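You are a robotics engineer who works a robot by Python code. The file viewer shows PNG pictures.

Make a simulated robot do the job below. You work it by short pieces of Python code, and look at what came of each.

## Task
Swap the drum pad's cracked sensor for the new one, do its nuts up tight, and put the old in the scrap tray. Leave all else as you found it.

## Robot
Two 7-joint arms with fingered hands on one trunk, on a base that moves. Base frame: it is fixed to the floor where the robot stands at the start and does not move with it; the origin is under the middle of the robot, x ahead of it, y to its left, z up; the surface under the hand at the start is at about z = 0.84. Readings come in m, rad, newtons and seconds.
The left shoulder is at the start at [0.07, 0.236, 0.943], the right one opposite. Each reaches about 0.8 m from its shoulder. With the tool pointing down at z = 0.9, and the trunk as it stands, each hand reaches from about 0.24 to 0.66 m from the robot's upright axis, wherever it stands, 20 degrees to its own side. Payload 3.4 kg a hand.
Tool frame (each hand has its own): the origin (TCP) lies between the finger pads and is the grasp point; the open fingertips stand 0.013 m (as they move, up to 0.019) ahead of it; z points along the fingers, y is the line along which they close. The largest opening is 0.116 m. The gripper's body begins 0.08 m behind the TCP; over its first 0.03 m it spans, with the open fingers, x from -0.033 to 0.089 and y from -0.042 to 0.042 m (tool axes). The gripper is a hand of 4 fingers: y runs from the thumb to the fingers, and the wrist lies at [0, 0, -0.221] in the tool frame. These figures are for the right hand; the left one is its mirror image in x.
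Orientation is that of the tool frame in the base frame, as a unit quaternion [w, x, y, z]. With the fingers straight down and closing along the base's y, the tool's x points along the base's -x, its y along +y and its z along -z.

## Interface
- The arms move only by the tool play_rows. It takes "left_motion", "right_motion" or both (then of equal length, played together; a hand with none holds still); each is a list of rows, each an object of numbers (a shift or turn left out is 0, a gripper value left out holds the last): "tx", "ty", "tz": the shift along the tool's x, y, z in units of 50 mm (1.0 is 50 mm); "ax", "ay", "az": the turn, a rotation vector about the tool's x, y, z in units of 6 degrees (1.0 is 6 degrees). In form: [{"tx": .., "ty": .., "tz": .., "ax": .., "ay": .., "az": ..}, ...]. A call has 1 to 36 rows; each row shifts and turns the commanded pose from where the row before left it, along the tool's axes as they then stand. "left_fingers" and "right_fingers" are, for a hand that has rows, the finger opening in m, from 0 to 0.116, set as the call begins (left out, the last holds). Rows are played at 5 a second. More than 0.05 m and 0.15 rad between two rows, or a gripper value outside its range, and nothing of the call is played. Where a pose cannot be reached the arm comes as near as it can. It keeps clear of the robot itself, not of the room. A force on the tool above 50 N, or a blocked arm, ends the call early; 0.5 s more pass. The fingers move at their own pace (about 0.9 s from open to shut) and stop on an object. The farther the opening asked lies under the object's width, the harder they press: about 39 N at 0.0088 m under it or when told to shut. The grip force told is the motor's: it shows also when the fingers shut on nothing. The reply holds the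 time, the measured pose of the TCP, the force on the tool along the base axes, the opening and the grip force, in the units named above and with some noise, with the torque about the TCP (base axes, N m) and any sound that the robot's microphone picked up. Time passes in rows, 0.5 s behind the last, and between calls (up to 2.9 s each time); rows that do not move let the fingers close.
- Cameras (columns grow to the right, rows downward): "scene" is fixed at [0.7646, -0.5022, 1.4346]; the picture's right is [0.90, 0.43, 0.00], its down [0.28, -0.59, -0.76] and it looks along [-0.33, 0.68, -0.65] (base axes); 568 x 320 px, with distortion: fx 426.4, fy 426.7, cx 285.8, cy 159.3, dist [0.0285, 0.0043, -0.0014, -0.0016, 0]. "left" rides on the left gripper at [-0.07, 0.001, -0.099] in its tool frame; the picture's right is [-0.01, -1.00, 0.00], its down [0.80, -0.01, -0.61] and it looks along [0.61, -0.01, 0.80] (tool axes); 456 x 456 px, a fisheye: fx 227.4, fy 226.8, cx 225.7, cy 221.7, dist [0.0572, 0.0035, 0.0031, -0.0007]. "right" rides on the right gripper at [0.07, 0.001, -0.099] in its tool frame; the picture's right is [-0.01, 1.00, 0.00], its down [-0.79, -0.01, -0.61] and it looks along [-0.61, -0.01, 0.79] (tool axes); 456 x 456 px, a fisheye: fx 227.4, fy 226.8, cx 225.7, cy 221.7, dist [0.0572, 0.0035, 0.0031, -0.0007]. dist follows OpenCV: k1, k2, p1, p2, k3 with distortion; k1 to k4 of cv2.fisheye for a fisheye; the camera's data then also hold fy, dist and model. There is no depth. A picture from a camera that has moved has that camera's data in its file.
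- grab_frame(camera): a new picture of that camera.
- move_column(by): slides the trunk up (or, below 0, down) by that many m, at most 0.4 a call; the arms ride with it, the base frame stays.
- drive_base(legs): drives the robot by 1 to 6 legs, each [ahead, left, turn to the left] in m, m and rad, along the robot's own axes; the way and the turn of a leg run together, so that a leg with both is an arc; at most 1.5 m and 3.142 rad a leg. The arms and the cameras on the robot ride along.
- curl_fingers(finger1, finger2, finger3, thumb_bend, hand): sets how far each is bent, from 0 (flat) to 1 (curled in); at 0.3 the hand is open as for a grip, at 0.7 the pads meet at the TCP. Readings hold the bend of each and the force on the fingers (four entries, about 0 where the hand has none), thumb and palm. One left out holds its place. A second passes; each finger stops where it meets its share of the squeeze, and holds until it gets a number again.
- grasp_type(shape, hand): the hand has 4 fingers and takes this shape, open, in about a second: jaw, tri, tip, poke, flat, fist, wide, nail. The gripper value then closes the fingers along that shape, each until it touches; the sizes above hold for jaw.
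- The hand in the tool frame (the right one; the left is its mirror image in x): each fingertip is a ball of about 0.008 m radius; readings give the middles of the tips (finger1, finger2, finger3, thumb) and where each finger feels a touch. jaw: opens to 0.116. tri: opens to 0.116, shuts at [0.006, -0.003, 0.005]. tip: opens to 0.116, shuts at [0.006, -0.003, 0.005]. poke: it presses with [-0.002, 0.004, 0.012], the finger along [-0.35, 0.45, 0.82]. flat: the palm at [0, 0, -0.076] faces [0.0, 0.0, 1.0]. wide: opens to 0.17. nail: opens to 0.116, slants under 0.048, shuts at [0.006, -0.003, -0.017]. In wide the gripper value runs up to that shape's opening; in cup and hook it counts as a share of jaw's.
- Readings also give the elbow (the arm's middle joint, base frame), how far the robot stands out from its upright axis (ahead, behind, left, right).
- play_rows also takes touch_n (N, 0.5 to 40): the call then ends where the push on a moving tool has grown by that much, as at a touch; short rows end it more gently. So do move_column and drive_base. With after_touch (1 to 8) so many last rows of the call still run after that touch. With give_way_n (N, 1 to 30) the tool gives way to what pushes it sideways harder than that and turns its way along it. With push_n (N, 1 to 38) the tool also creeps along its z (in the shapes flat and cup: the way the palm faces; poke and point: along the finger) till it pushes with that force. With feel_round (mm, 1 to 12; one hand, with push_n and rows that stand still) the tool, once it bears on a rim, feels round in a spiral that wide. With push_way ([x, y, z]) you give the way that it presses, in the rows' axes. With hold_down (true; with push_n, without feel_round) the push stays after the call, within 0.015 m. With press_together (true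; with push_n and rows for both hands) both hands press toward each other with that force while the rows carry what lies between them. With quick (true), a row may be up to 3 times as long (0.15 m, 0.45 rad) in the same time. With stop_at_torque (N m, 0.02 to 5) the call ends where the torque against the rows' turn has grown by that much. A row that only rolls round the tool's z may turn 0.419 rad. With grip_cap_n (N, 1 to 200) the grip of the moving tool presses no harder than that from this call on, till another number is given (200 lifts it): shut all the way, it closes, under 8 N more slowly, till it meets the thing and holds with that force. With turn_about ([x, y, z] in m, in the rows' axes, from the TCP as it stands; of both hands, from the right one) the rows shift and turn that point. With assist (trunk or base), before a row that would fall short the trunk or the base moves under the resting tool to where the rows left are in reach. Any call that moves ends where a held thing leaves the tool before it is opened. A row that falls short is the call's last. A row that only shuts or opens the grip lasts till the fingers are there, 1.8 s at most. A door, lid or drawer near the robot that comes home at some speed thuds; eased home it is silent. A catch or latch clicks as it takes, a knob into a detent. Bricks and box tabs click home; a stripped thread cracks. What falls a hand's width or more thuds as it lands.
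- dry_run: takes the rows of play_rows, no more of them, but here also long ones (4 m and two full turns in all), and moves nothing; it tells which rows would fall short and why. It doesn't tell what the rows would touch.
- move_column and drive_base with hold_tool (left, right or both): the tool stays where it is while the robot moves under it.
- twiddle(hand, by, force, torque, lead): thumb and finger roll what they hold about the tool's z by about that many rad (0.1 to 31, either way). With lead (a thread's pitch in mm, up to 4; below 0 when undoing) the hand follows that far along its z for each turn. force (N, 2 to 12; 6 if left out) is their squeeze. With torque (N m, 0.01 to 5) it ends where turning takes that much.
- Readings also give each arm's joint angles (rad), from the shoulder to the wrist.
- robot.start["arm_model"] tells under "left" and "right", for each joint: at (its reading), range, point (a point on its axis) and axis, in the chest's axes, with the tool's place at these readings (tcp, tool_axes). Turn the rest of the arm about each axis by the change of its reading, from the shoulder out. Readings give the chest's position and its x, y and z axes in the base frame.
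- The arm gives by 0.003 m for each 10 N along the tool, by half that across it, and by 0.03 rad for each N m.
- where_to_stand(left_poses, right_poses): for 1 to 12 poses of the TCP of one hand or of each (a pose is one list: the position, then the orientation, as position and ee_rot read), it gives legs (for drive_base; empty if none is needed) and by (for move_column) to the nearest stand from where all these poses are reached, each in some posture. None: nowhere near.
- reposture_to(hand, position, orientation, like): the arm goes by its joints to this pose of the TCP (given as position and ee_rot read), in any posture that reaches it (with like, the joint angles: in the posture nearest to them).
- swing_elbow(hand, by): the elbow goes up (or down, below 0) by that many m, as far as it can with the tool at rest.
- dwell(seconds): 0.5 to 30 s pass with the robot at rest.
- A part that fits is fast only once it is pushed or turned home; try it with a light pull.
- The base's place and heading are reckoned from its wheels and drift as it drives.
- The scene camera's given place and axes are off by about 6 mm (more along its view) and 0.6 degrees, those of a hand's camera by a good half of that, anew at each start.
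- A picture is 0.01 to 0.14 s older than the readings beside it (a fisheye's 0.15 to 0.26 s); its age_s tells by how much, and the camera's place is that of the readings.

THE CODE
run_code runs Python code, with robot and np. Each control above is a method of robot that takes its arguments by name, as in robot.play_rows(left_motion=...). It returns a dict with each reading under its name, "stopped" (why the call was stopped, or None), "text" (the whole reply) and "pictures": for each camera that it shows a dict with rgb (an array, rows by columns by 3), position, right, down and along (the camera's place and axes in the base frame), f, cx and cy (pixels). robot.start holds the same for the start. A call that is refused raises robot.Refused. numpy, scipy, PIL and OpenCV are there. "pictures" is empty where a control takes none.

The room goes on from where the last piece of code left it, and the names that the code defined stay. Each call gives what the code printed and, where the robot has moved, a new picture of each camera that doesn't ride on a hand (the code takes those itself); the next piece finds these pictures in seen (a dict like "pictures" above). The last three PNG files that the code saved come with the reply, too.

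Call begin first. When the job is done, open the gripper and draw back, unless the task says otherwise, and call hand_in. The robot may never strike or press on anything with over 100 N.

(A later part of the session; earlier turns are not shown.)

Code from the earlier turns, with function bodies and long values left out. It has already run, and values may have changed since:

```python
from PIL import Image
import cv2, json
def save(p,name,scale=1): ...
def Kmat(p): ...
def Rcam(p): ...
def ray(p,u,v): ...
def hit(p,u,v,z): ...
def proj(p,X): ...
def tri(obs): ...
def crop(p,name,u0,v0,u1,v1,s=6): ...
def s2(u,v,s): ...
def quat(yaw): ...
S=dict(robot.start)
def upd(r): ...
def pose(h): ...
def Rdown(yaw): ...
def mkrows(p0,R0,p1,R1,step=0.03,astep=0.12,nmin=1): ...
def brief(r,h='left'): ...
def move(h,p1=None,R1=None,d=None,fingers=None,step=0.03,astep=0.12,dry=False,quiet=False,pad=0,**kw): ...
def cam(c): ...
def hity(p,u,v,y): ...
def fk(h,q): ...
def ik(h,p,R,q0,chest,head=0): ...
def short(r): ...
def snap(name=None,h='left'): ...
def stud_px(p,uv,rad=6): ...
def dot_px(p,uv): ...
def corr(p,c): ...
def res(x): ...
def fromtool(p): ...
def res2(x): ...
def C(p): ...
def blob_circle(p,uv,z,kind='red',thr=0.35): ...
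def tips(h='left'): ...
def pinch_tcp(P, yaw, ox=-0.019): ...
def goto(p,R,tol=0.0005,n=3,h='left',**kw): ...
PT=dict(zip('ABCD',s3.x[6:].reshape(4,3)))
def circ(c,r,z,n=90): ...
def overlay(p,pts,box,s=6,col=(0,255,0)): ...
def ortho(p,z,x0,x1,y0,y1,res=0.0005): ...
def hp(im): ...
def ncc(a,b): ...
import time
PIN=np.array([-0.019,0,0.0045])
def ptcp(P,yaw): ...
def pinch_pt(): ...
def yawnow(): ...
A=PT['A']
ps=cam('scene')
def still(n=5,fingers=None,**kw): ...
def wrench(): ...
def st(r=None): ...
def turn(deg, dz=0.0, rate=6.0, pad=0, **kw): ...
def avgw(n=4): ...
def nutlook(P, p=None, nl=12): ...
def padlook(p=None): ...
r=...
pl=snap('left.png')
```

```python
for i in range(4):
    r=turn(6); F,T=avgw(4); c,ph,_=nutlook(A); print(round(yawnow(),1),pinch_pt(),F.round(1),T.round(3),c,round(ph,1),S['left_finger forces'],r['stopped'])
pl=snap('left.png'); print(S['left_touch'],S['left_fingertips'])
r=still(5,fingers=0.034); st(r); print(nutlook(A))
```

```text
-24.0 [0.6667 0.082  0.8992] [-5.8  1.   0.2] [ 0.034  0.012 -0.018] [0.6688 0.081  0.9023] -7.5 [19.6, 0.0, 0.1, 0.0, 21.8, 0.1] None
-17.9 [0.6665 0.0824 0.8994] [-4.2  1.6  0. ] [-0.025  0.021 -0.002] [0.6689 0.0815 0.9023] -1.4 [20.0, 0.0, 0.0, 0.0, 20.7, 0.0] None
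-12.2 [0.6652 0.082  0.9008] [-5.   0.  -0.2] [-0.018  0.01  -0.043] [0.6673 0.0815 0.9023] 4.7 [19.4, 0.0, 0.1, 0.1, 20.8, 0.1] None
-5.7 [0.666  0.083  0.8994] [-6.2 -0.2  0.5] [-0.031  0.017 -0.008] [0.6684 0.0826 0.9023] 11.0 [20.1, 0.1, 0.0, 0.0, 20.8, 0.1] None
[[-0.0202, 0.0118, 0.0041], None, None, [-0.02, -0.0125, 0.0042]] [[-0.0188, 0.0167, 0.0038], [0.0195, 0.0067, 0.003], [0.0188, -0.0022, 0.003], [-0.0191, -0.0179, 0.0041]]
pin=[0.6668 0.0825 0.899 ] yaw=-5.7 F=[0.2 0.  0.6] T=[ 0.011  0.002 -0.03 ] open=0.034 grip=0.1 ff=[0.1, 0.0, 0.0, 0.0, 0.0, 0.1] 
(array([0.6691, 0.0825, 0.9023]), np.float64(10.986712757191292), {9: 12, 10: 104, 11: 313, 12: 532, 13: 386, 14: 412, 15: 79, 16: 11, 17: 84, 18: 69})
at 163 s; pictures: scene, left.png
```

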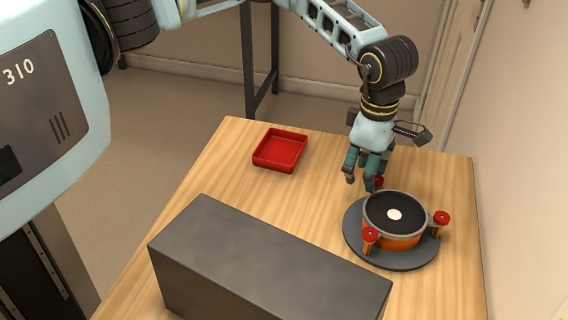

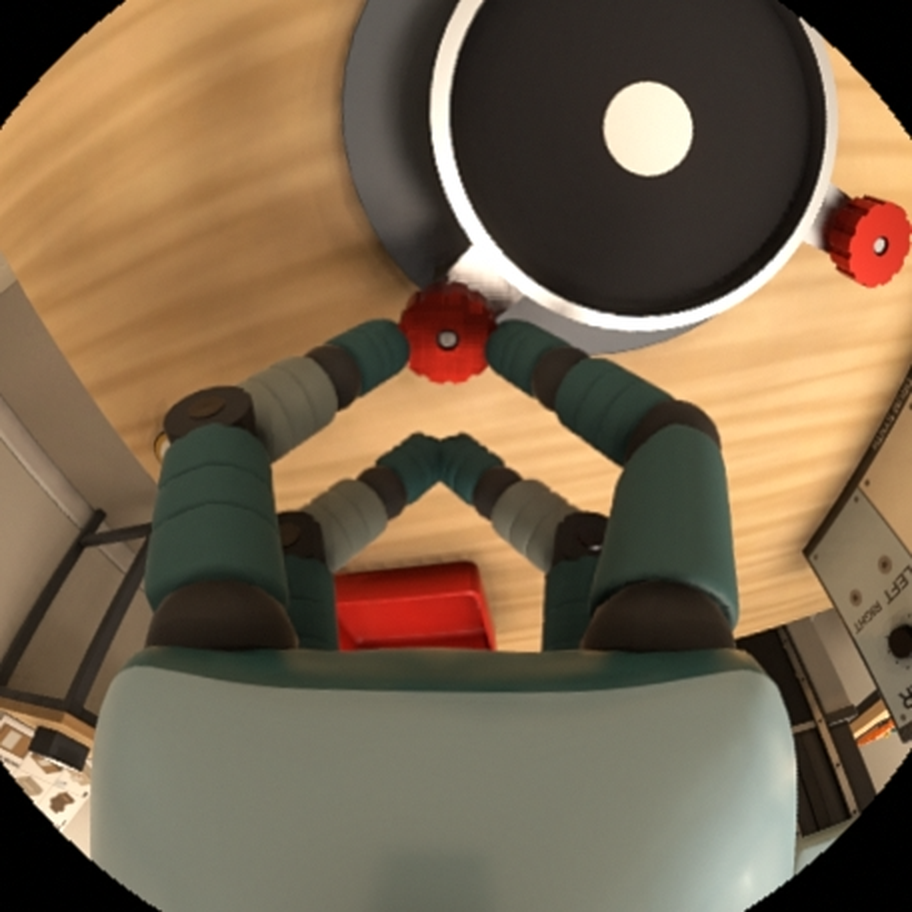

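```python
def grab():
    p=cam('left'); p['tool']=pose('left'); return p
def nutfit(p,P,R0=0.0125):
    # fits the top face of the nut near P (top centre) by its outline on the side away from the camera and both flanks; returns centre at height P[2] and radius there
    v=C(p); im=np.asarray(p['rgb']).astype(np.float32)
    red=(im[...,0]-im[...,1])/(im[...,0]+im[...,1]+10)
    c=np.array(P,float)
    uv=stud_px(p,proj(v,c)[0],rad=8)
    if uv is not None: c=hit(v,*uv,P[2])
    return c
def hole_z(p,P):
    # height of the nut's hole from its offset against the white dot in the same picture
    v=C(p); off=padlook(p)-PT['D']; uv=stud_px(p,proj(v,P+off)[0],rad=9)
    o=v['position']-off; d=ray(v,*uv); t=((P[:2]-o[:2])@d[:2])/(d[:2]@d[:2]); return (o+t*d)[2]
def centre(P,zpin,n=2,tol=0.0006):
    # shift so that the pinch is over the nut as seen by the hand camera
    for i in range(n):
        p=grab(); c=nutfit(p,P); e=np.r_[c[:2],zpin]-pinch_pt()
        if np.linalg.norm(e[:2])>0.005: raise RuntimeError(f'nut far off {e}')
        if np.linalg.norm(e[:2])<tol and abs(e[2])<0.001: break
        move('left',d=e,quiet=True,pad=1)
    return e
def undo_stroke(P,y0,y1,pitch=0.002,grip=7,pull=0.0012):
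    y=yawnow(); dy=(y0-y+180)%360-180
    if abs(dy)>1: 
        r=turn(dy,rate=8,left_fingers=0.034,touch_n=6) if False else turn(dy,rate=8,left_fingers=0.034)
    e=centre(P,P[2]-0.0032)
    r=still(6,fingers=0.0,grip_cap_n=grip); F0,_=wrench()
    r=turn(y1-y0,dz=pitch*(y1-y0)/360,rate=7,pad=3); F1=np.array(S['left_mean force']); T1=wrench()[1]
    if short(r) or r['stopped']: brief(r); raise RuntimeError('stroke ended')
    r=upd(robot.play_rows(left_motion=[{'tz':-pull/0.05}]+[{'tx':0.0}]*5)); F2=np.array(S['left_mean force'])
    held=F2[2]<-1.2
    print('e',e.round(4),'F1',F1,'Tz',T1[2].round(3),'F2',F2,'ff',S['left_finger forces'][0],S['left_finger forces'][4],'held' if held else 'FREE?')
    if held:
        upd(robot.play_rows(left_motion=[{'tz':pull/0.05}]+[{'tx':0.0}]*2))
        still(4,fingers=0.034)
    return held
PA=PT['A'].copy(); print(hole_z(grab(),PA))
log=[]
for i in range(4):
    h=undo_stroke(PA,-92,-4)
    if not h: break
    p=grab(); log.append(p); print('  hole z',hole_z(p,PA))
Image.fromarray(np.hstack([np.array(Image.fromarray(p['rgb']).crop((183,125,263,205)).resize((320,320),Image.BICUBIC)) for p in log])).save('m.png')
pl=snap('left.png')
```

```text
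0.902694054271199
e [ 0.0003 -0.001   0.0003] F1 [-0.68  0.07  0.68] Tz 0.008 F2 [-0.13  0.95  0.07] ff 2.9 2.1 FREE?
Traceback (most recent call last):
  File "code27", line 45, in <module>
    Image.fromarray(np.hstack([np.array(Image.fromarray(p['rgb']).crop((183,125,263,205)).resize((320,320),Image.BICUBIC)) for p in log])).save('m.png')
                    ~~~~~~~~~^^^^^^^^^^^^^^^^^^^^^^^^^^^^^^^^^^^^^^^^^^^^^^^^^^^^^^^^^^^^^^^^^^^^^^^^^^^^^^^^^^^^^^^^^^^^^^^^^^^^^^^^^^^^
ValueError: need at least one array to concatenate
at 173 s; pictures: scene
```

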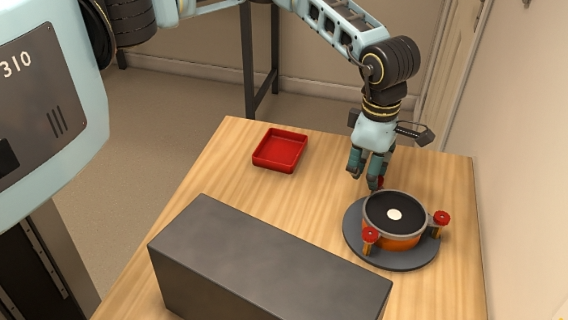

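```python
r=still(6); st(r); print(S['left_touch'],S['left_fingertips'])
pl=snap('left.png'); print(hole_z(pl,PA))
r=still(6,fingers=0.0,grip_cap_n=10); st(r); print(S['left_touch'],S['left_fingertips'],S['left_mean force'])
for i in range(2):
    r=upd(robot.play_rows(left_motion=[{'tz':-0.0007/0.05}]+[{'tx':0.0}]*5)); st(r); print(S['left_mean force'],S['left_touch'],S['left_fingertips'])
```

```text
pin=[0.6703 0.0823 0.8992] yaw=-4.1 F=[-0.6  0.5 -0.7] T=[0.007 0.004 0.001] open=0.0143 grip=3.5 ff=[3.0, 0.1, 0.0, 0.0, 2.2, 0.1] 
[[-0.019, 0.0131, 0.0042], None, None, [-0.0173, -0.0123, 0.0052]] [[-0.019, 0.0191, 0.0042], [0.0188, 0.0064, 0.0037], [0.0187, -0.0065, 0.0037], [-0.0183, -0.0187, 0.0045]]
0.9022827104298347
pin=[0.6703 0.0823 0.8992] yaw=-4.1 F=[-0.1  0.8 -0.4] T=[0.006 0.012 0.015] open=0.014 grip=4.2 ff=[4.2, 0.0, 0.0, 0.0, 3.2, 0.0] 
[[-0.0196, 0.013, 0.0038], None, None, [-0.0187, -0.012, 0.0054]] [[-0.019, 0.0191, 0.0042], [0.0193, 0.0047, 0.004], [0.0187, -0.0065, 0.0037], [-0.0183, -0.0187, 0.0045]] [-0.4, 0.91, -0.58]
pin=[0.6702 0.0823 0.8996] yaw=-4.1 F=[-0.1  0.2 -1.8] T=[-0.013  0.015 -0.014] open=0.0135 grip=10.4 ff=[8.5, 0.0, 0.0, 0.0, 8.1, 0.0] 
[-0.48, 0.42, -1.98] [[-0.0192, 0.0132, 0.0036], None, None, [-0.0179, -0.0119, 0.0053]] [[-0.019, 0.0177, 0.0037], [0.0193, 0.0047, 0.004], [0.0189, -0.0059, 0.0033], [-0.0193, -0.018, 0.0053]]
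pin=[0.6684 0.0816 0.9012] yaw=-4.2 F=[ 0.6 -1.2 -3.3] T=[-0.049  0.03  -0.018] open=0.0143 grip=9.6 ff=[8.4, 0.0, 0.0, 0.0, 9.2, 0.0] 
[0.44, -1.02, -2.99] [[-0.0194, 0.0132, 0.0046], None, None, [-0.0187, -0.0132, 0.0041]] [[-0.019, 0.0177, 0.0037], [0.0193, 0.0047, 0.004], [0.0189, -0.0059, 0.0033], [-0.0192, -0.0183, 0.0036]]
at 180 s; pictures: scene, left.png
```

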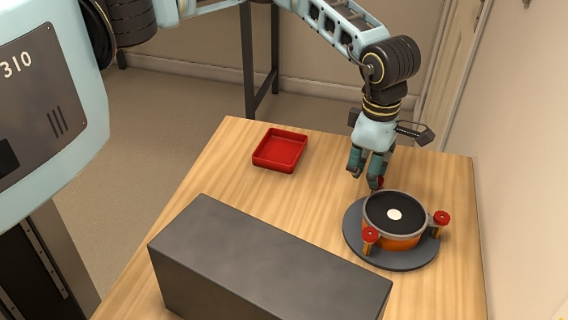

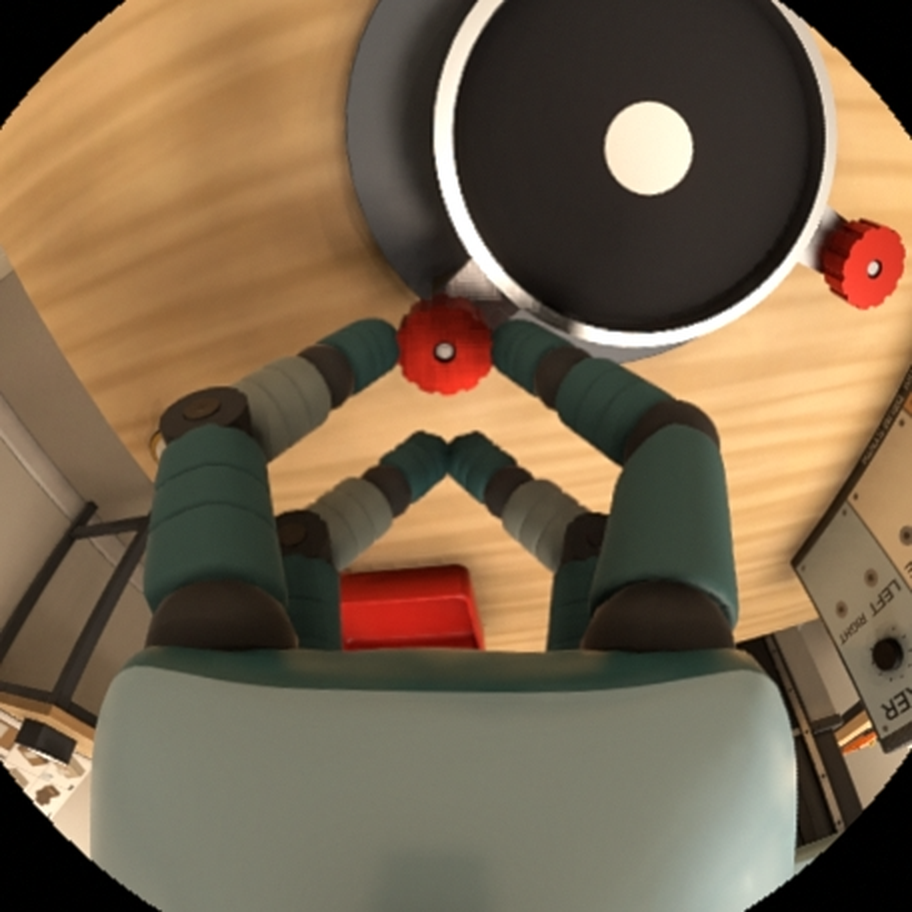

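```python
upd(robot.play_rows(left_motion=[{'tz':0.002/0.05}]+[{'tx':0.0}]*2)); still(4,fingers=0.034)
def close(grip=10,nmax=4,need=0.7):
    for i in range(nmax):
        r=still(6,fingers=0.0,grip_cap_n=grip)
        ff=S['left_finger forces']
        if min(ff[0],ff[4])>need*grip*0.9: break
    return r
def undo_stroke(P,y0,y1,pitch=0.002,grip=10,pull=0.003):
    y=yawnow(); dy=(y0-y+180)%360-180
    if abs(dy)>1: r=turn(dy,rate=8,left_fingers=0.034)
    e=centre(P,P[2]-0.0032)
    r=close(grip); ph0=nutlook(P)[1]
    r=turn(y1-y0,dz=pitch*(y1-y0)/360,rate=7,pad=3); F1=np.array(S['left_mean force']); T1=wrench()[1]
    if short(r) or r['stopped']: brief(r); raise RuntimeError('stroke ended')
    ph1=nutlook(P)[1]
    r=upd(robot.play_rows(left_motion=[{'tz':-pull/2/0.05}]*2+[{'tx':0.0}]*5)); F2=np.array(S['left_mean force'])
    held=F2[2]<-1.2
    print('e',e.round(4),'F1',F1,'Tz',T1[2].round(3),'F2',F2,'ff',S['left_finger forces'][0],S['left_finger forces'][4],'slip',round((ph1-ph0-(y1-y0)+15)%30-15,1),'held' if held else 'FREE?')
    if held:
        upd(robot.play_rows(left_motion=[{'tz':pull/0.05}]+[{'tx':0.0}]*2))
        still(4,fingers=0.034)
    return held
def sheet(log,box=(183,125,263,205)):
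    t=[np.array(Image.fromarray(p['rgb']).crop(box).resize((320,320),Image.BICUBIC)) for p in log]
    while len(t)%4: t.append(np.zeros_like(t[0]))
    Image.fromarray(np.vstack([np.hstack(t[i:i+4]) for i in range(0,len(t),4)])).save('m.png')
log=[grab()]; nA=1
for i in range(4):
    h=undo_stroke(PA,-92,-4); nA+=1
    p=grab(); log.append(p); print('  hole z',hole_z(p,PA))
    if not h: break
sheet(log)
ps=cam('scene'); crop(ps,'c1.png',320,120,460,260,7)
```

```text
e [-0.     -0.0005  0.0011] F1 [-0.12 -1.02  0.43] Tz -0.044 F2 [-1.71 -1.4  -4.34] ff 7.0 8.1 slip -3.5 held
  hole z 0.9032943764152067
e [ 0.0003 -0.0004 -0.0001] F1 [-0.35 -0.88  1.19] Tz -0.026 F2 [-0.29 -0.5  -3.71] ff 8.1 8.3 slip -2.1 held
  hole z 0.9047966747339405
e [ 0.0003  0.0003 -0.0006] F1 [-0.66 -0.8  -0.41] Tz -0.026 F2 [-0.25 -1.28 -3.48] ff 8.4 9.6 slip -0.4 held
  hole z 0.9038429543844378
e [-0.      0.0002  0.0003] F1 [-3.51 -1.22  0.24] Tz -0.028 F2 [-2.89 -1.4  -4.17] ff 9.0 10.4 slip -0.1 held
  hole z 0.9042282307097074
at 236 s; pictures: scene, m.png, c1.png
```

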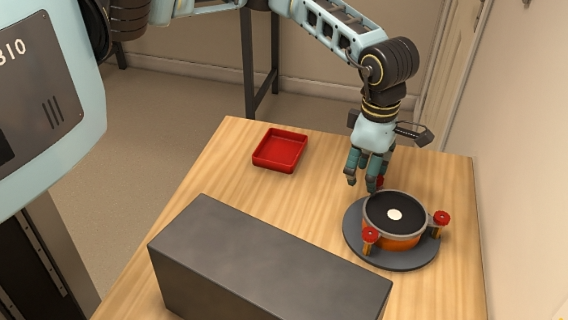

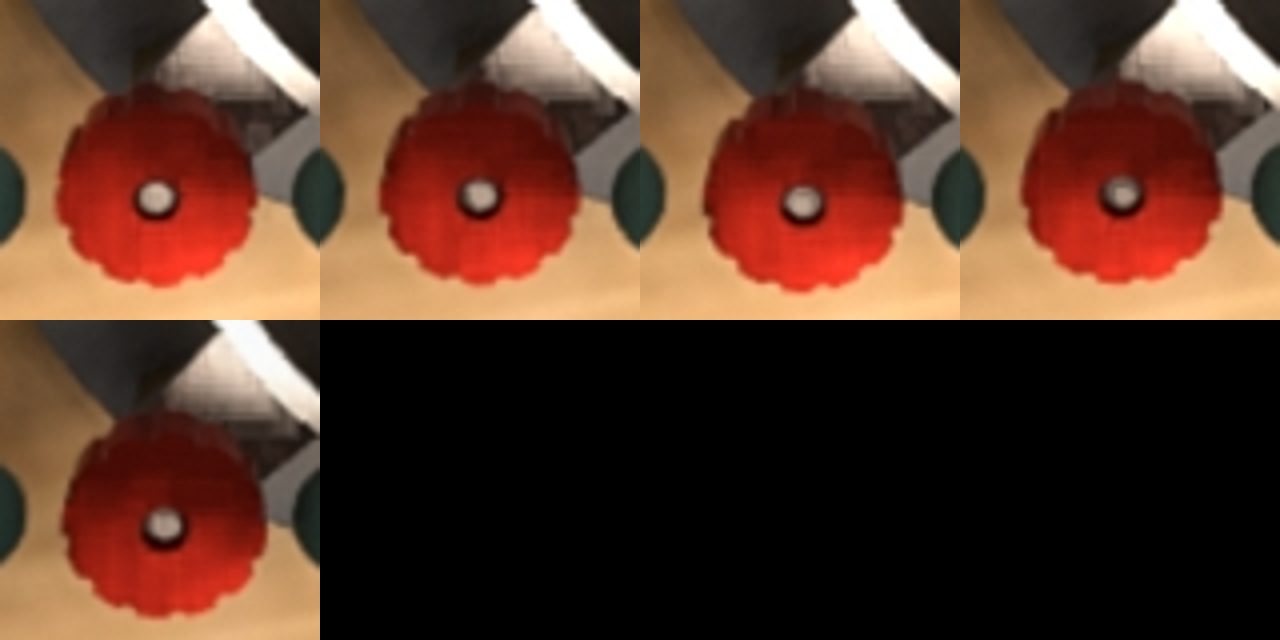

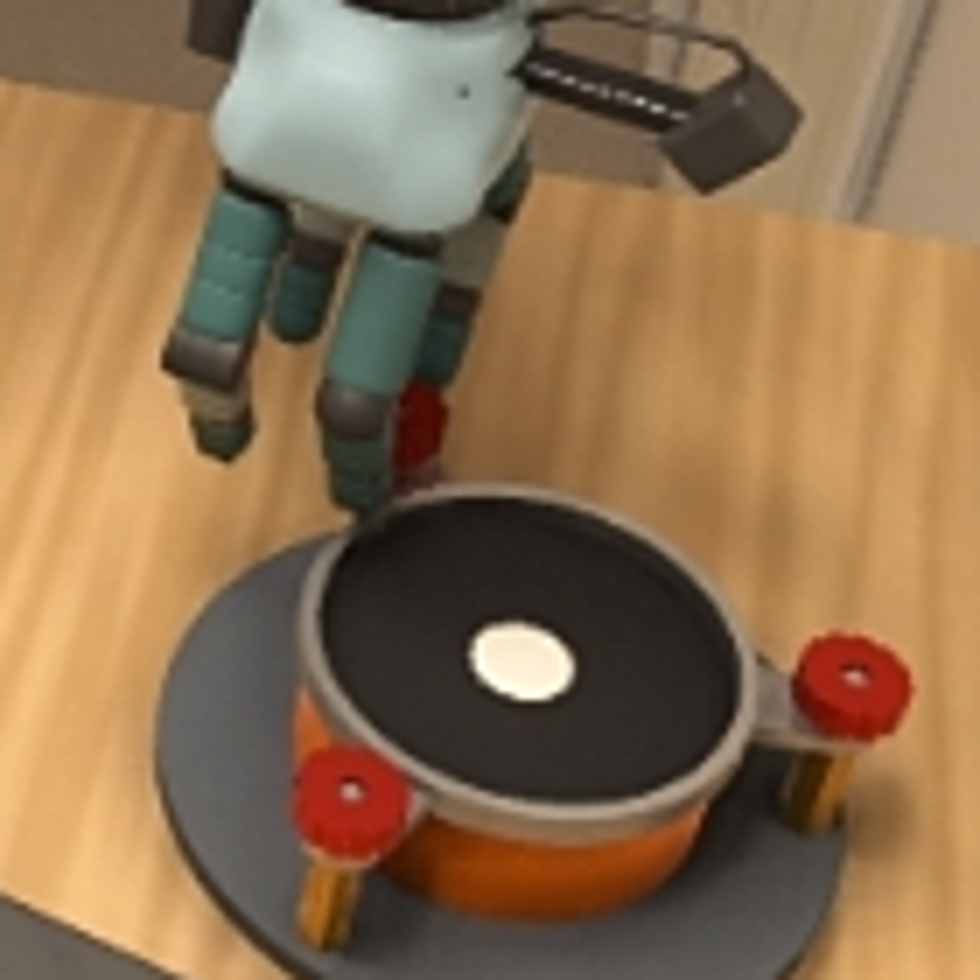

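```python
t0=time.time()
angA=38+5*88
log=[]
for i in range(8):
    PA[2]=PT['A'][2]+0.001*angA/360
    h=undo_stroke(PA,-92,-4,pitch=0.001); angA+=88
    p=grab(); log.append(p); print('  ang',angA,'hole z',hole_z(p,PA).round(4))
    if not h: break
sheet(log); print(time.time()-t0)
```

```text
e [-0.0001 -0.      0.0009] F1 [-1.7   0.15  0.56] Tz -0.02 F2 [-1.46  0.03 -5.01] ff 7.7 8.0 slip 0.0 held
  ang 566 hole z 0.9043
e [-0.0001 -0.0005  0.0014] F1 [0.81 1.39 0.85] Tz -0.08 F2 [ 1.16  0.82 -4.09] ff 9.0 7.7 slip 1.5 held
  ang 654 hole z 0.9046
e [-0.0006  0.0001 -0.0002] F1 [-0.82 -1.35  0.  ] Tz -0.024 F2 [-0.82 -0.5  -4.98] ff 8.4 8.9 slip -1.8 held
  ang 742 hole z 0.9033
e [ 0.0002 -0.0005  0.0001] F1 [0.11 0.89 0.43] Tz -0.066 F2 [-0.13  0.45 -3.37] ff 9.0 8.7 slip -11.7 held
  ang 830 hole z 0.9032
e [0.0002 0.0004 0.0001] F1 [-1.8  -1.09  0.04] Tz -0.031 F2 [-2.43 -1.03 -4.72] ff 7.5 8.7 slip -3.2 held
  ang 918 hole z 0.9059
e [-0.0002 -0.      0.0008] F1 [0.17 1.97 0.37] Tz -0.048 F2 [ 0.19  0.79 -3.74] ff 9.1 8.5 slip -1.2 held
  ang 1006 hole z 0.9053
e [ 0.0002 -0.      0.0009] F1 [-0.6   0.86  0.12] Tz -0.002 F2 [-0.94  0.5  -4.05] ff 8.5 7.8 slip -1.4 held
  ang 1094 hole z 0.9063
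e [-0.0006  0.     -0.0003] F1 [-0.17 -0.7   0.04] Tz 0.06 F2 [ 0.28  0.01 -0.01] ff 9.1 9.2 slip 1.4 FREE?
Traceback (most recent call last):
  File "code30", line 8, in <module>
    p=grab(); log.append(p); print('  ang',angA,'hole z',hole_z(p,PA).round(4))
                                                         ~~~~~~^^^^^^
  File "code27", line 15, in hole_z
    o=v['position']-off; d=ray(v,*uv); t=((P[:2]-o[:2])@d[:2])/(d[:2]@d[:2]); return (o+t*d)[2]
                           ~~~^^^^^^^
TypeError: Value after * must be an iterable, not NoneType
at 339 s; pictures: scene
```

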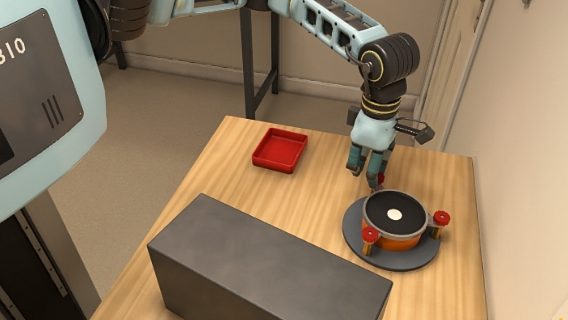

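```python
pl=snap(); log=[pl]; st()
for i in range(4):
    r=upd(robot.play_rows(left_motion=[{'tz':-0.002/0.05}]*2+[{'tx':0.0}]*3,touch_n=4)); st(r); log.append(grab())
    if r['stopped']: break
sheet(log,(173,105,273,205)); pl=snap('left.png')
ps=cam('scene'); crop(ps,'c1.png',320,120,460,260,7)
```

```text
pin=[0.6689 0.082  0.905 ] yaw=-3.9 F=[ 0.6  0.4 -0.2] T=[ 0.018 -0.001 -0.018] open=0.0137 grip=10.6 ff=[9.0, 0.0, 0.0, 0.0, 9.2, 0.0] 
pin=[0.6687 0.0814 0.9077] yaw=-3.9 F=[-0.5  0.3  0.2] T=[ 0.019 -0.018 -0.035] open=0.0137 grip=10.1 ff=[9.1, 0.1, 0.0, 0.0, 9.1, 0.0] 
pin=[0.6684 0.0816 0.9113] yaw=-3.9 F=[-0.2  0.8  0.4] T=[ 0.007  0.047 -0.005] open=0.0137 grip=10.3 ff=[9.7, 0.0, 0.1, 0.0, 9.7, 0.0] 
pin=[0.6673 0.0805 0.9157] yaw=-3.9 F=[-0.1  0.2 -0.3] T=[-0.011 -0.016  0.006] open=0.0137 grip=10.1 ff=[9.4, 0.1, 0.1, 0.0, 9.3, 0.0] 
pin=[0.667  0.082  0.9202] yaw=-3.9 F=[-0.3  0.   0.4] T=[ 0.001 -0.014  0.02 ] open=0.0137 grip=10.2 ff=[9.3, 0.0, 0.0, 0.0, 9.3, 0.1]
at 345 s; pictures: scene, m.png, left.png, c1.png
```

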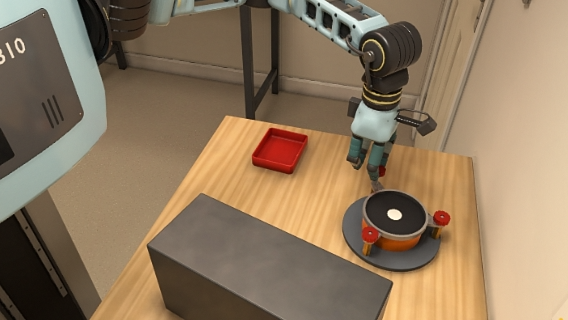

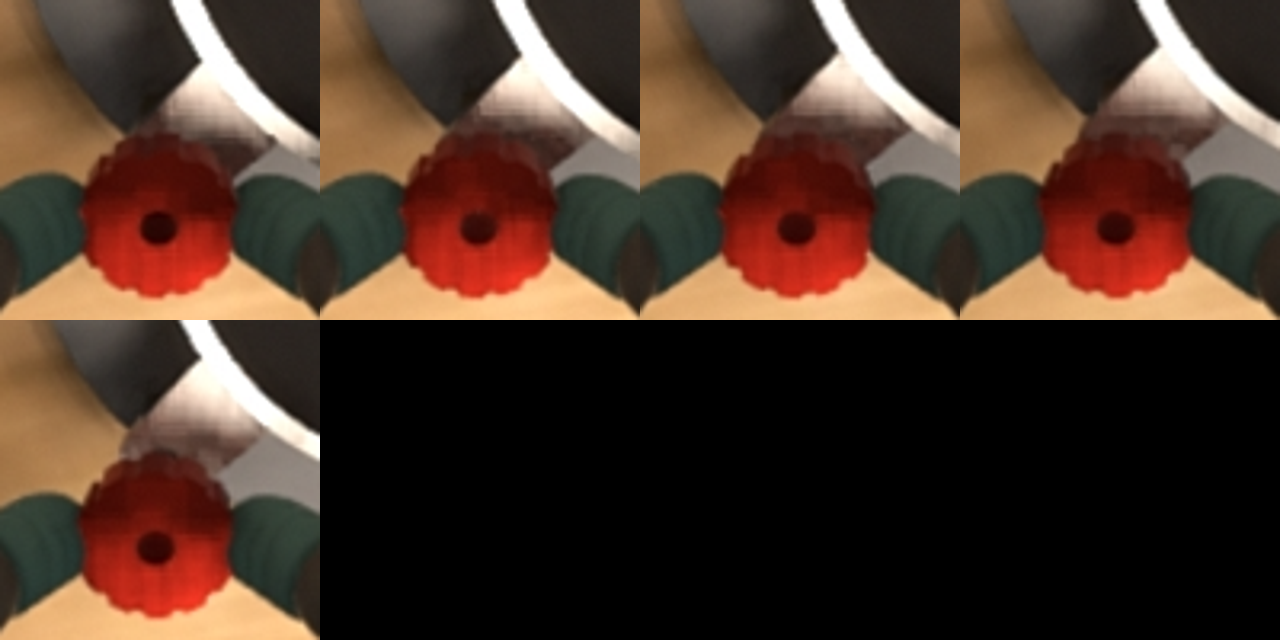

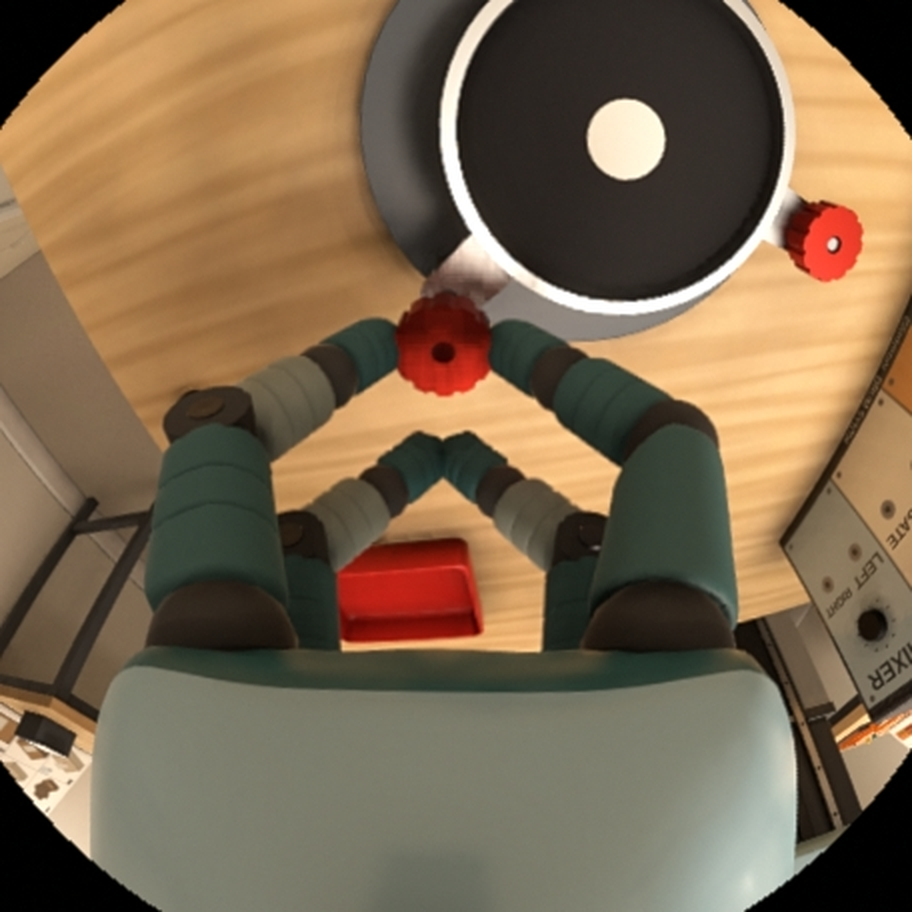

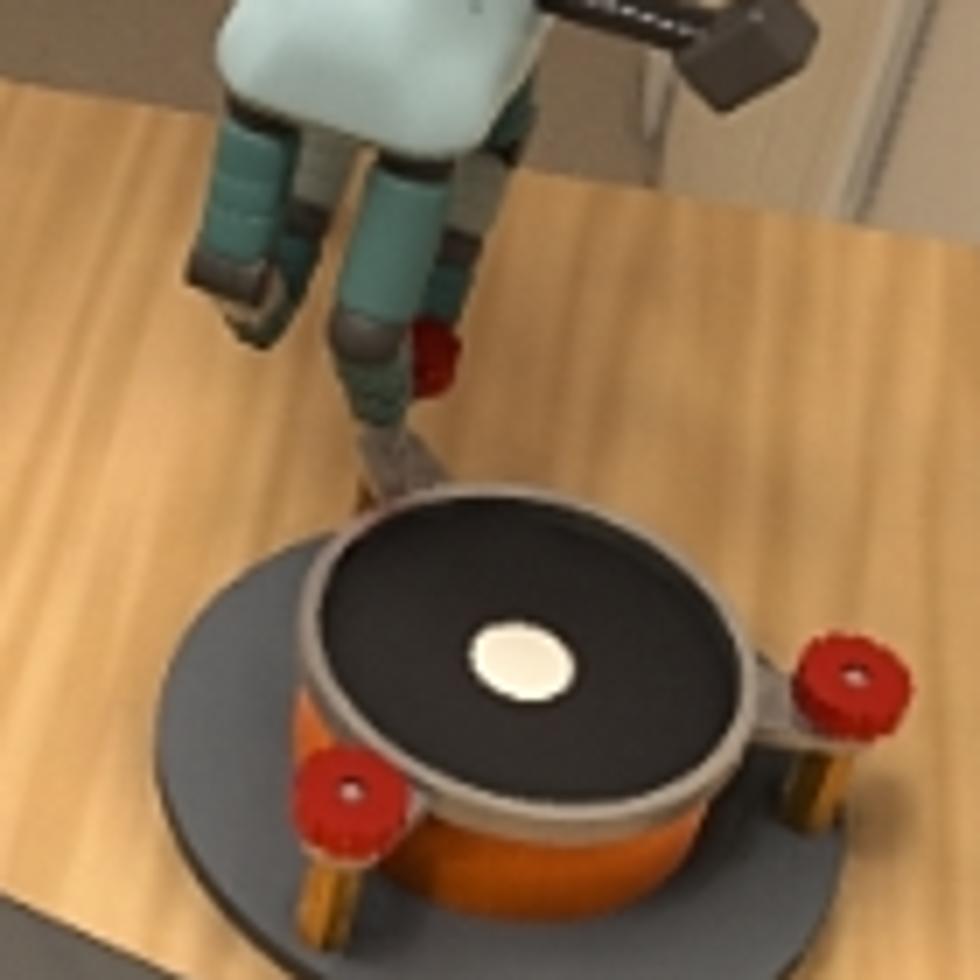

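```python
NUTPX=(221.3,176.0)
def carry_to(P,yaw,zc=0.95):
    p=pinch_pt(); y=yawnow()
    r=move('left',ptcp([p[0],p[1],zc],y),Rdown(y),quiet=True,step=0.015)
    goto(ptcp([P[0],P[1],zc],yaw),Rdown(yaw),n=1,step=0.02,astep=0.12)
carry_to([0.725,0.235],90)
goto(ptcp([0.725,0.235,0.865],90),Rdown(90),n=1,step=0.015)
r=move('left',d=[0,0,-0.02],step=0.001,touch_n=2.0); st(r)
r=still(6); st(r); print(S['left_mean force'],S['left_touch'],S['left_fingertips'])
pl=snap('left.png')
ps=cam('scene'); crop(ps,'c1.png',370,110,470,200,9)
```

```text
t=350.1 left p=[0.7257 0.2148 0.9552] yaw=90.1 z=[-0.001 -0.001 -1.   ] F=[0.0, -0.2, 0.4] T=[0.02, -0.01, 0.02] open=0.0137 grip=9.8 stop=None
   | left joints allow a turn about the tool's z of: [2.967, -2.967]
t=352.6 left p=[0.7255 0.2156 0.8692] yaw=90.3 z=[ 0.001 -0.004 -1.   ] F=[0.1, 0.0, -0.2] T=[0.02, 0.0, -0.01] open=0.0138 grip=10.0 stop=None
   | left joints allow a turn about the tool's z of: [2.967, -2.967]
t=356.7 left p=[0.7258 0.2166 0.854 ] yaw=90.0 z=[-0.001 -0.004 -1.   ] F=[-0.8, -0.2, -0.2] T=[-0.01, -0.01, 0.03] open=0.0137 grip=9.6 stop=stopped in row 18 (left hand): the force on the tool changed by as much as was asked; the commanded pose now lies on the row's line, as far along as the tool got
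   | left joints allow a turn about the tool's z of: [2.967, -2.967]
   | stopped in row 18 (left hand): the force on the tool changed by as much as was asked; the commanded pose now lies on the row's line, as far along as the tool got
pin=[0.7258 0.2356 0.8494] yaw=90.0 F=[-0.8 -0.2 -0.2] T=[-0.005 -0.014  0.015] open=0.0137 grip=9.6 ff=[9.4, 0.0, 0.0, 0.0, 9.2, 0.1] stopped in row 18 (left hand): the force on the tool changed by as much as was asked; the commanded pose now lies on the row's line, as far along as the tool got
pin=[0.7257 0.2356 0.8495] yaw=90.0 F=[ 0.2 -0.2  0. ] T=[-0.009  0.041 -0.006] open=0.0135 grip=9.8 ff=[9.2, 0.0, 0.1, 0.1, 9.2, 0.1] 
[0.09, -0.02, 0.17] [[-0.0187, 0.0129, 0.0049], None, None, [-0.0177, -0.0116, 0.0035]] [[-0.0194, 0.0182, 0.0051], [0.0194, 0.0061, 0.0041], [0.0191, -0.0039, 0.0039], [-0.0177, -0.0175, 0.0036]]
at 359 s; pictures: scene, left.png, c1.png
```

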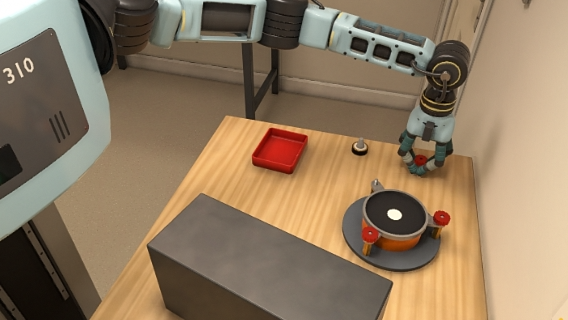

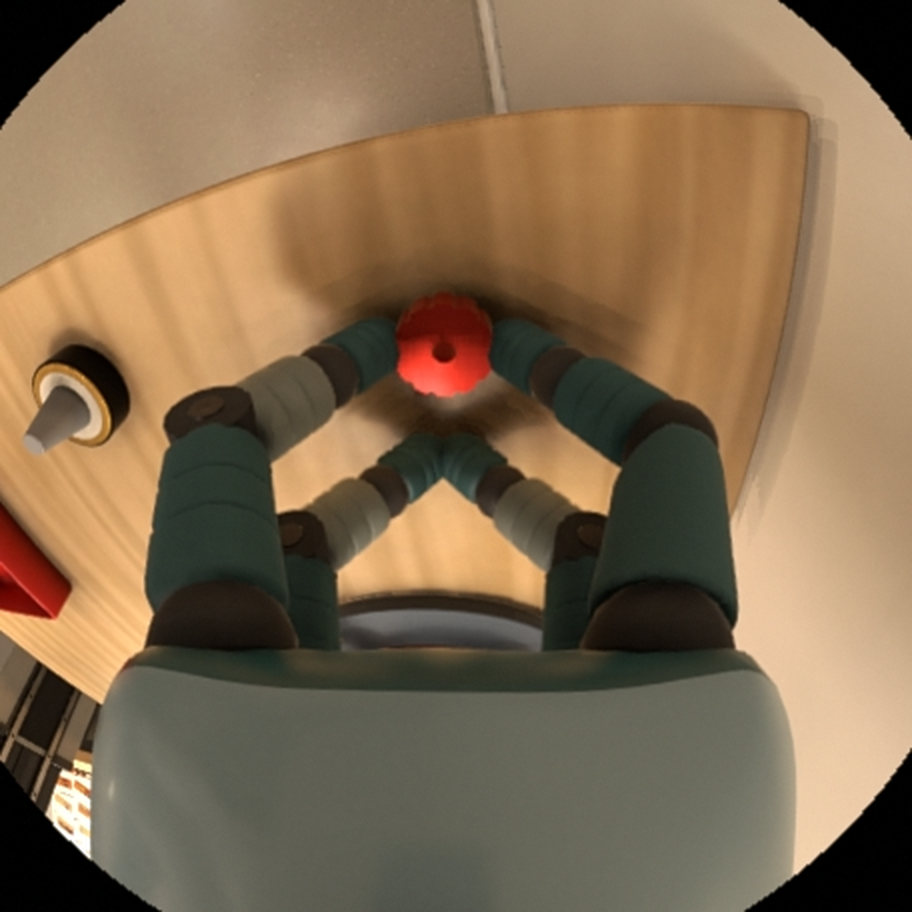

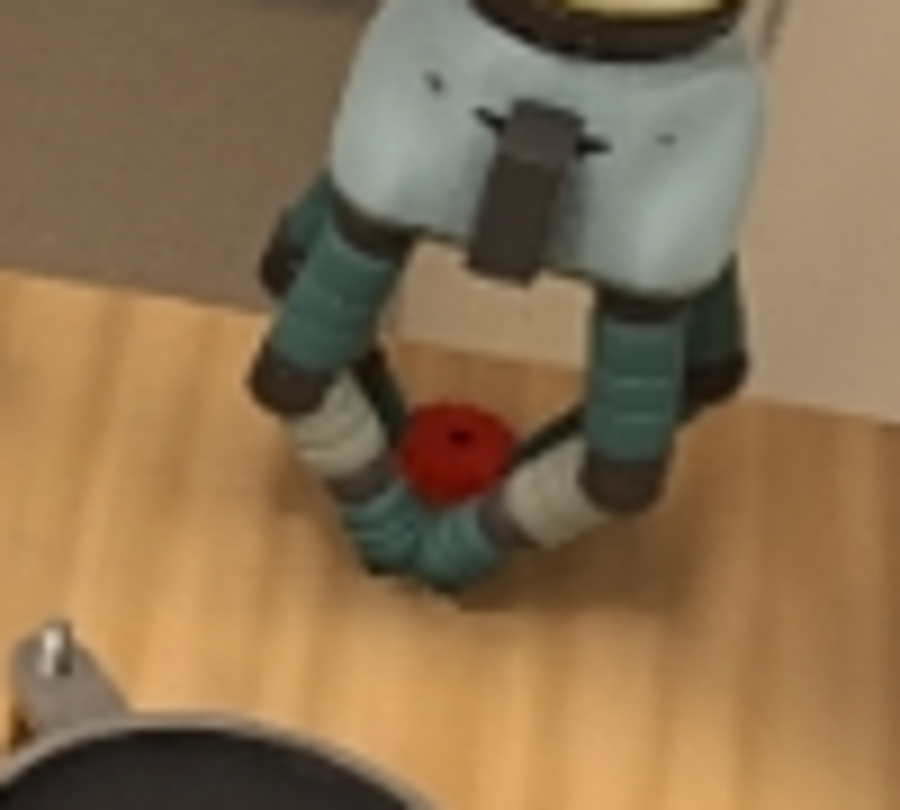

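```python
log=[grab()]
r=still(5,fingers=0.034); brief(r); log.append(grab())
r=move('left',d=[0,0,0.03],step=0.01); log.append(grab())
sheet(log,(173,105,273,205))
r=move('left',d=[0,0,0.07],step=0.02)
pl=snap('left.png')
ps=cam('scene'); crop(ps,'c1.png',360,130,450,210,10)
```

```text
t=360.3 left p=[0.7257 0.2166 0.8541] yaw=90.0 z=[-0.001 -0.004 -1.   ] F=[-0.3, 0.2, -0.1] T=[0.03, -0.01, 0.02] open=0.0346 grip=0.1 stop=None
   | left joints allow a turn about the tool's z of: [2.967, -2.967]
t=361.7 left p=[0.725  0.2167 0.8842] yaw=89.8 z=[-0.003  0.003 -1.   ] F=[0.3, -0.4, -0.6] T=[-0.02, -0.01, -0.03] open=0.0346 grip=0.1 stop=None
   | left joints allow a turn about the tool's z of: [2.967, -2.967]
t=363.0 left p=[0.7258 0.216  0.9534] yaw=89.7 z=[-0.001  0.004 -1.   ] F=[0.4, 0.4, 0.9] T=[-0.01, 0.0, 0.01] open=0.0346 grip=0.0 stop=None
   | left joints allow a turn about the tool's z of: [2.967, -2.967]
at 364 s; pictures: scene, m.png, left.png, c1.png
```

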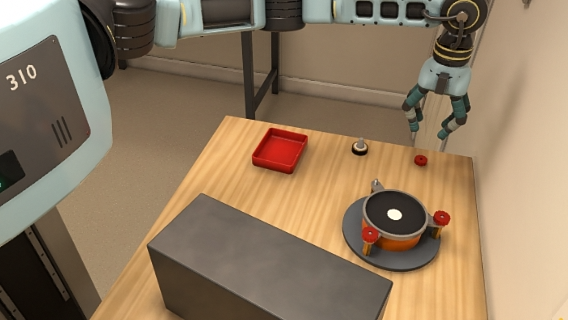

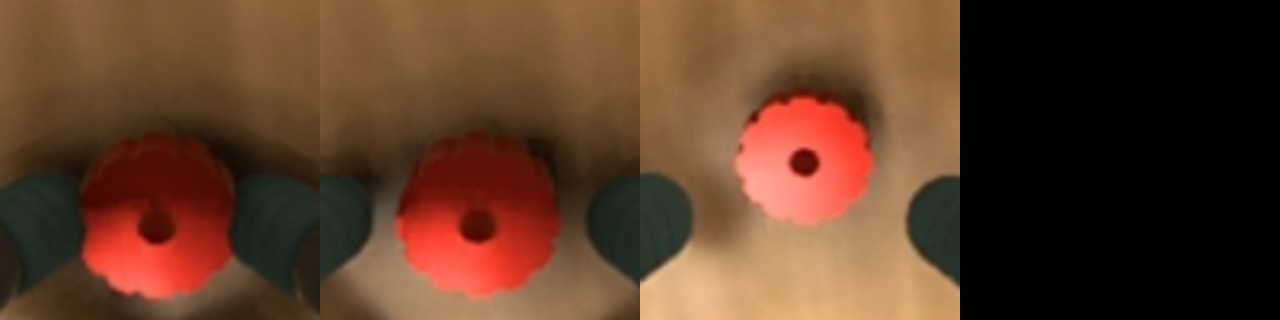

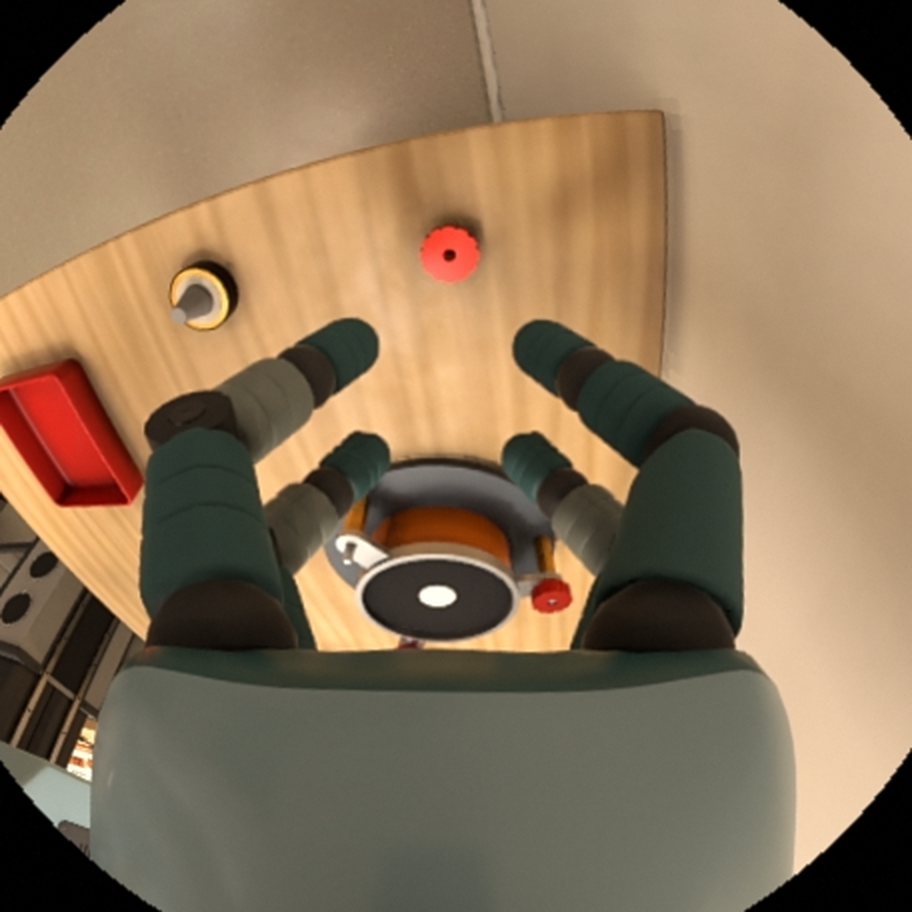

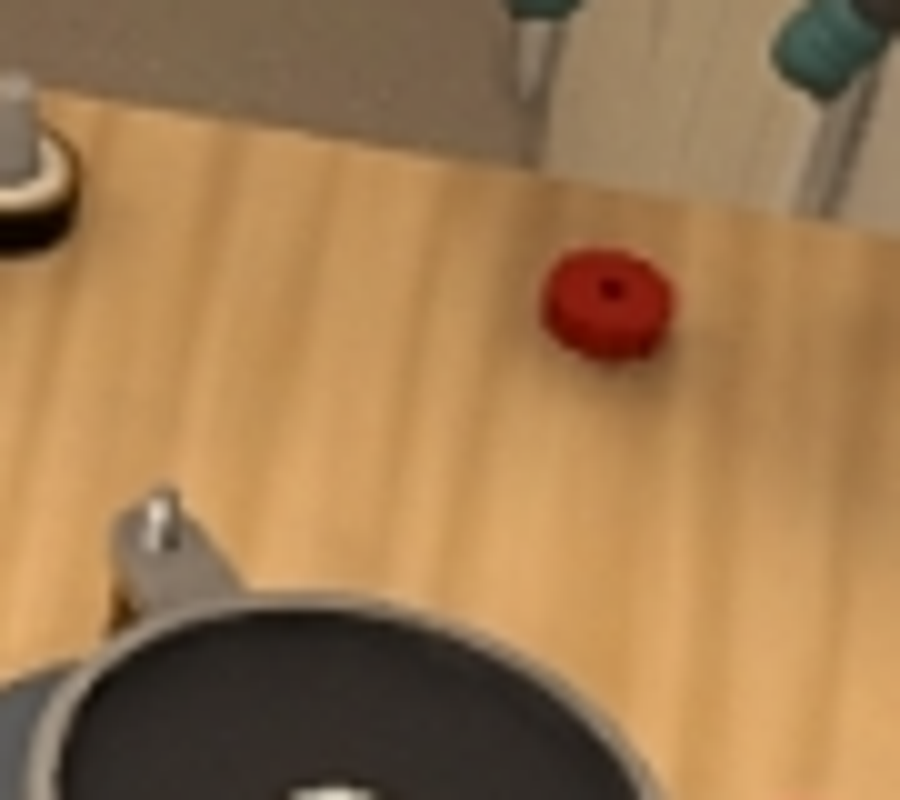

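```python
NUT={'A':np.array([0.7257,0.2356,0.853])}
PC=PT['C'].copy()
r=move('left',ptcp([0.70,0.1,0.96],60),Rdown(60),quiet=True)
goto(ptcp([PC[0],PC[1],0.935],40),Rdown(40),n=1)
goto(ptcp([PC[0],PC[1],0.8995],40),Rdown(40),n=0,step=0.008,touch_n=4)
print(centre(PC,0.8993)); b=avgw(16); print('base',b)
phC0=nutlook(PC)[1]; print('phase',phC0)
r=close(22); st(r); print(avgw(12))
for d in [1.5]*6+[3]*5+[6]*3:
    r=turn(d); F,T=avgw(12); c,ph,_=nutlook(PC); print(round(yawnow(),1),F.round(1),T.round(3),round(ph,1),r['stopped'])
pl=snap('left.png')
```

```text
t=368.1 left p=[ 0.6795 -0.0565  0.94  ] yaw=40.1 z=[-0.005  0.002 -1.   ] F=[0.1, -0.3, 0.2] T=[0.02, 0.0, 0.0] open=0.0346 grip=0.0 stop=None
   | left joints allow a turn about the tool's z of: [2.967, -2.967]
t=370.0 left p=[ 0.681  -0.0579  0.905 ] yaw=40.0 z=[ 0.005 -0.002 -1.   ] F=[-0.4, -0.8, 0.4] T=[-0.01, 0.03, 0.01] open=0.0346 grip=0.1 stop=None
   | left joints allow a turn about the tool's z of: [2.967, -3.142]
[0.0001 0.0002 0.0001]
base (array([ 0.0938, -0.0625,  0.0375]), array([ 0.0073, -0.0015,  0.0052]))
phase 3.033120318696538
pin=[ 0.6934 -0.0431  0.8986] yaw=40.0 F=[ 0.  -0.5  0.5] T=[-0.014  0.037 -0.023] open=0.017 grip=21.9 ff=[20.3, 0.0, 0.1, 0.0, 20.2, 0.0] 
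(array([0.25  , 0.1583, 0.    ]), array([ 0.0035,  0.0311, -0.0301]))
41.5 [-2.1 -0.   0.1] [-0.01   0.028 -0.027] 5.8 None
43.1 [-0.5  0.5 -0.2] [-0.006  0.014 -0.013] 8.9 None
44.6 [-0.5  0.1  0.3] [ 0.004  0.021 -0.031] 10.5 None
46.2 [-2.5 -0.3 -0. ] [-0.007  0.019 -0.02 ] 11.2 None
47.2 [-0.7  0.7 -0. ] [-0.009  0.032 -0.014] 12.9 None
48.7 [-2.2  0.  -0.1] [-0.028  0.018 -0.025] 14.2 None
52.0 [-1.2  0.9  0.2] [-0.012  0.036 -0.037] -12.5 None
55.0 [-1.   1.7  0. ] [-0.014  0.017  0.023] -9.8 None
58.0 [-3.2  1.1 -0. ] [-0.02   0.018 -0.035] -6.7 None
60.9 [-2.  -0.6 -0.2] [-0.021  0.016 -0.031] -3.8 None
64.0 [-2.7 -0.   0.1] [-0.028  0.016 -0.018] -0.5 None
69.8 [-2.6 -0.8 -0. ] [-0.032  0.002 -0.032] 5.6 None
76.2 [-2.8  0.3  0.5] [-0.001 -0.002 -0.019] 11.9 None
82.1 [-1.6 -1.5  0.1] [ 0.     0.02  -0.026] -12.7 None
at 483 s; pictures: scene, left.png
```

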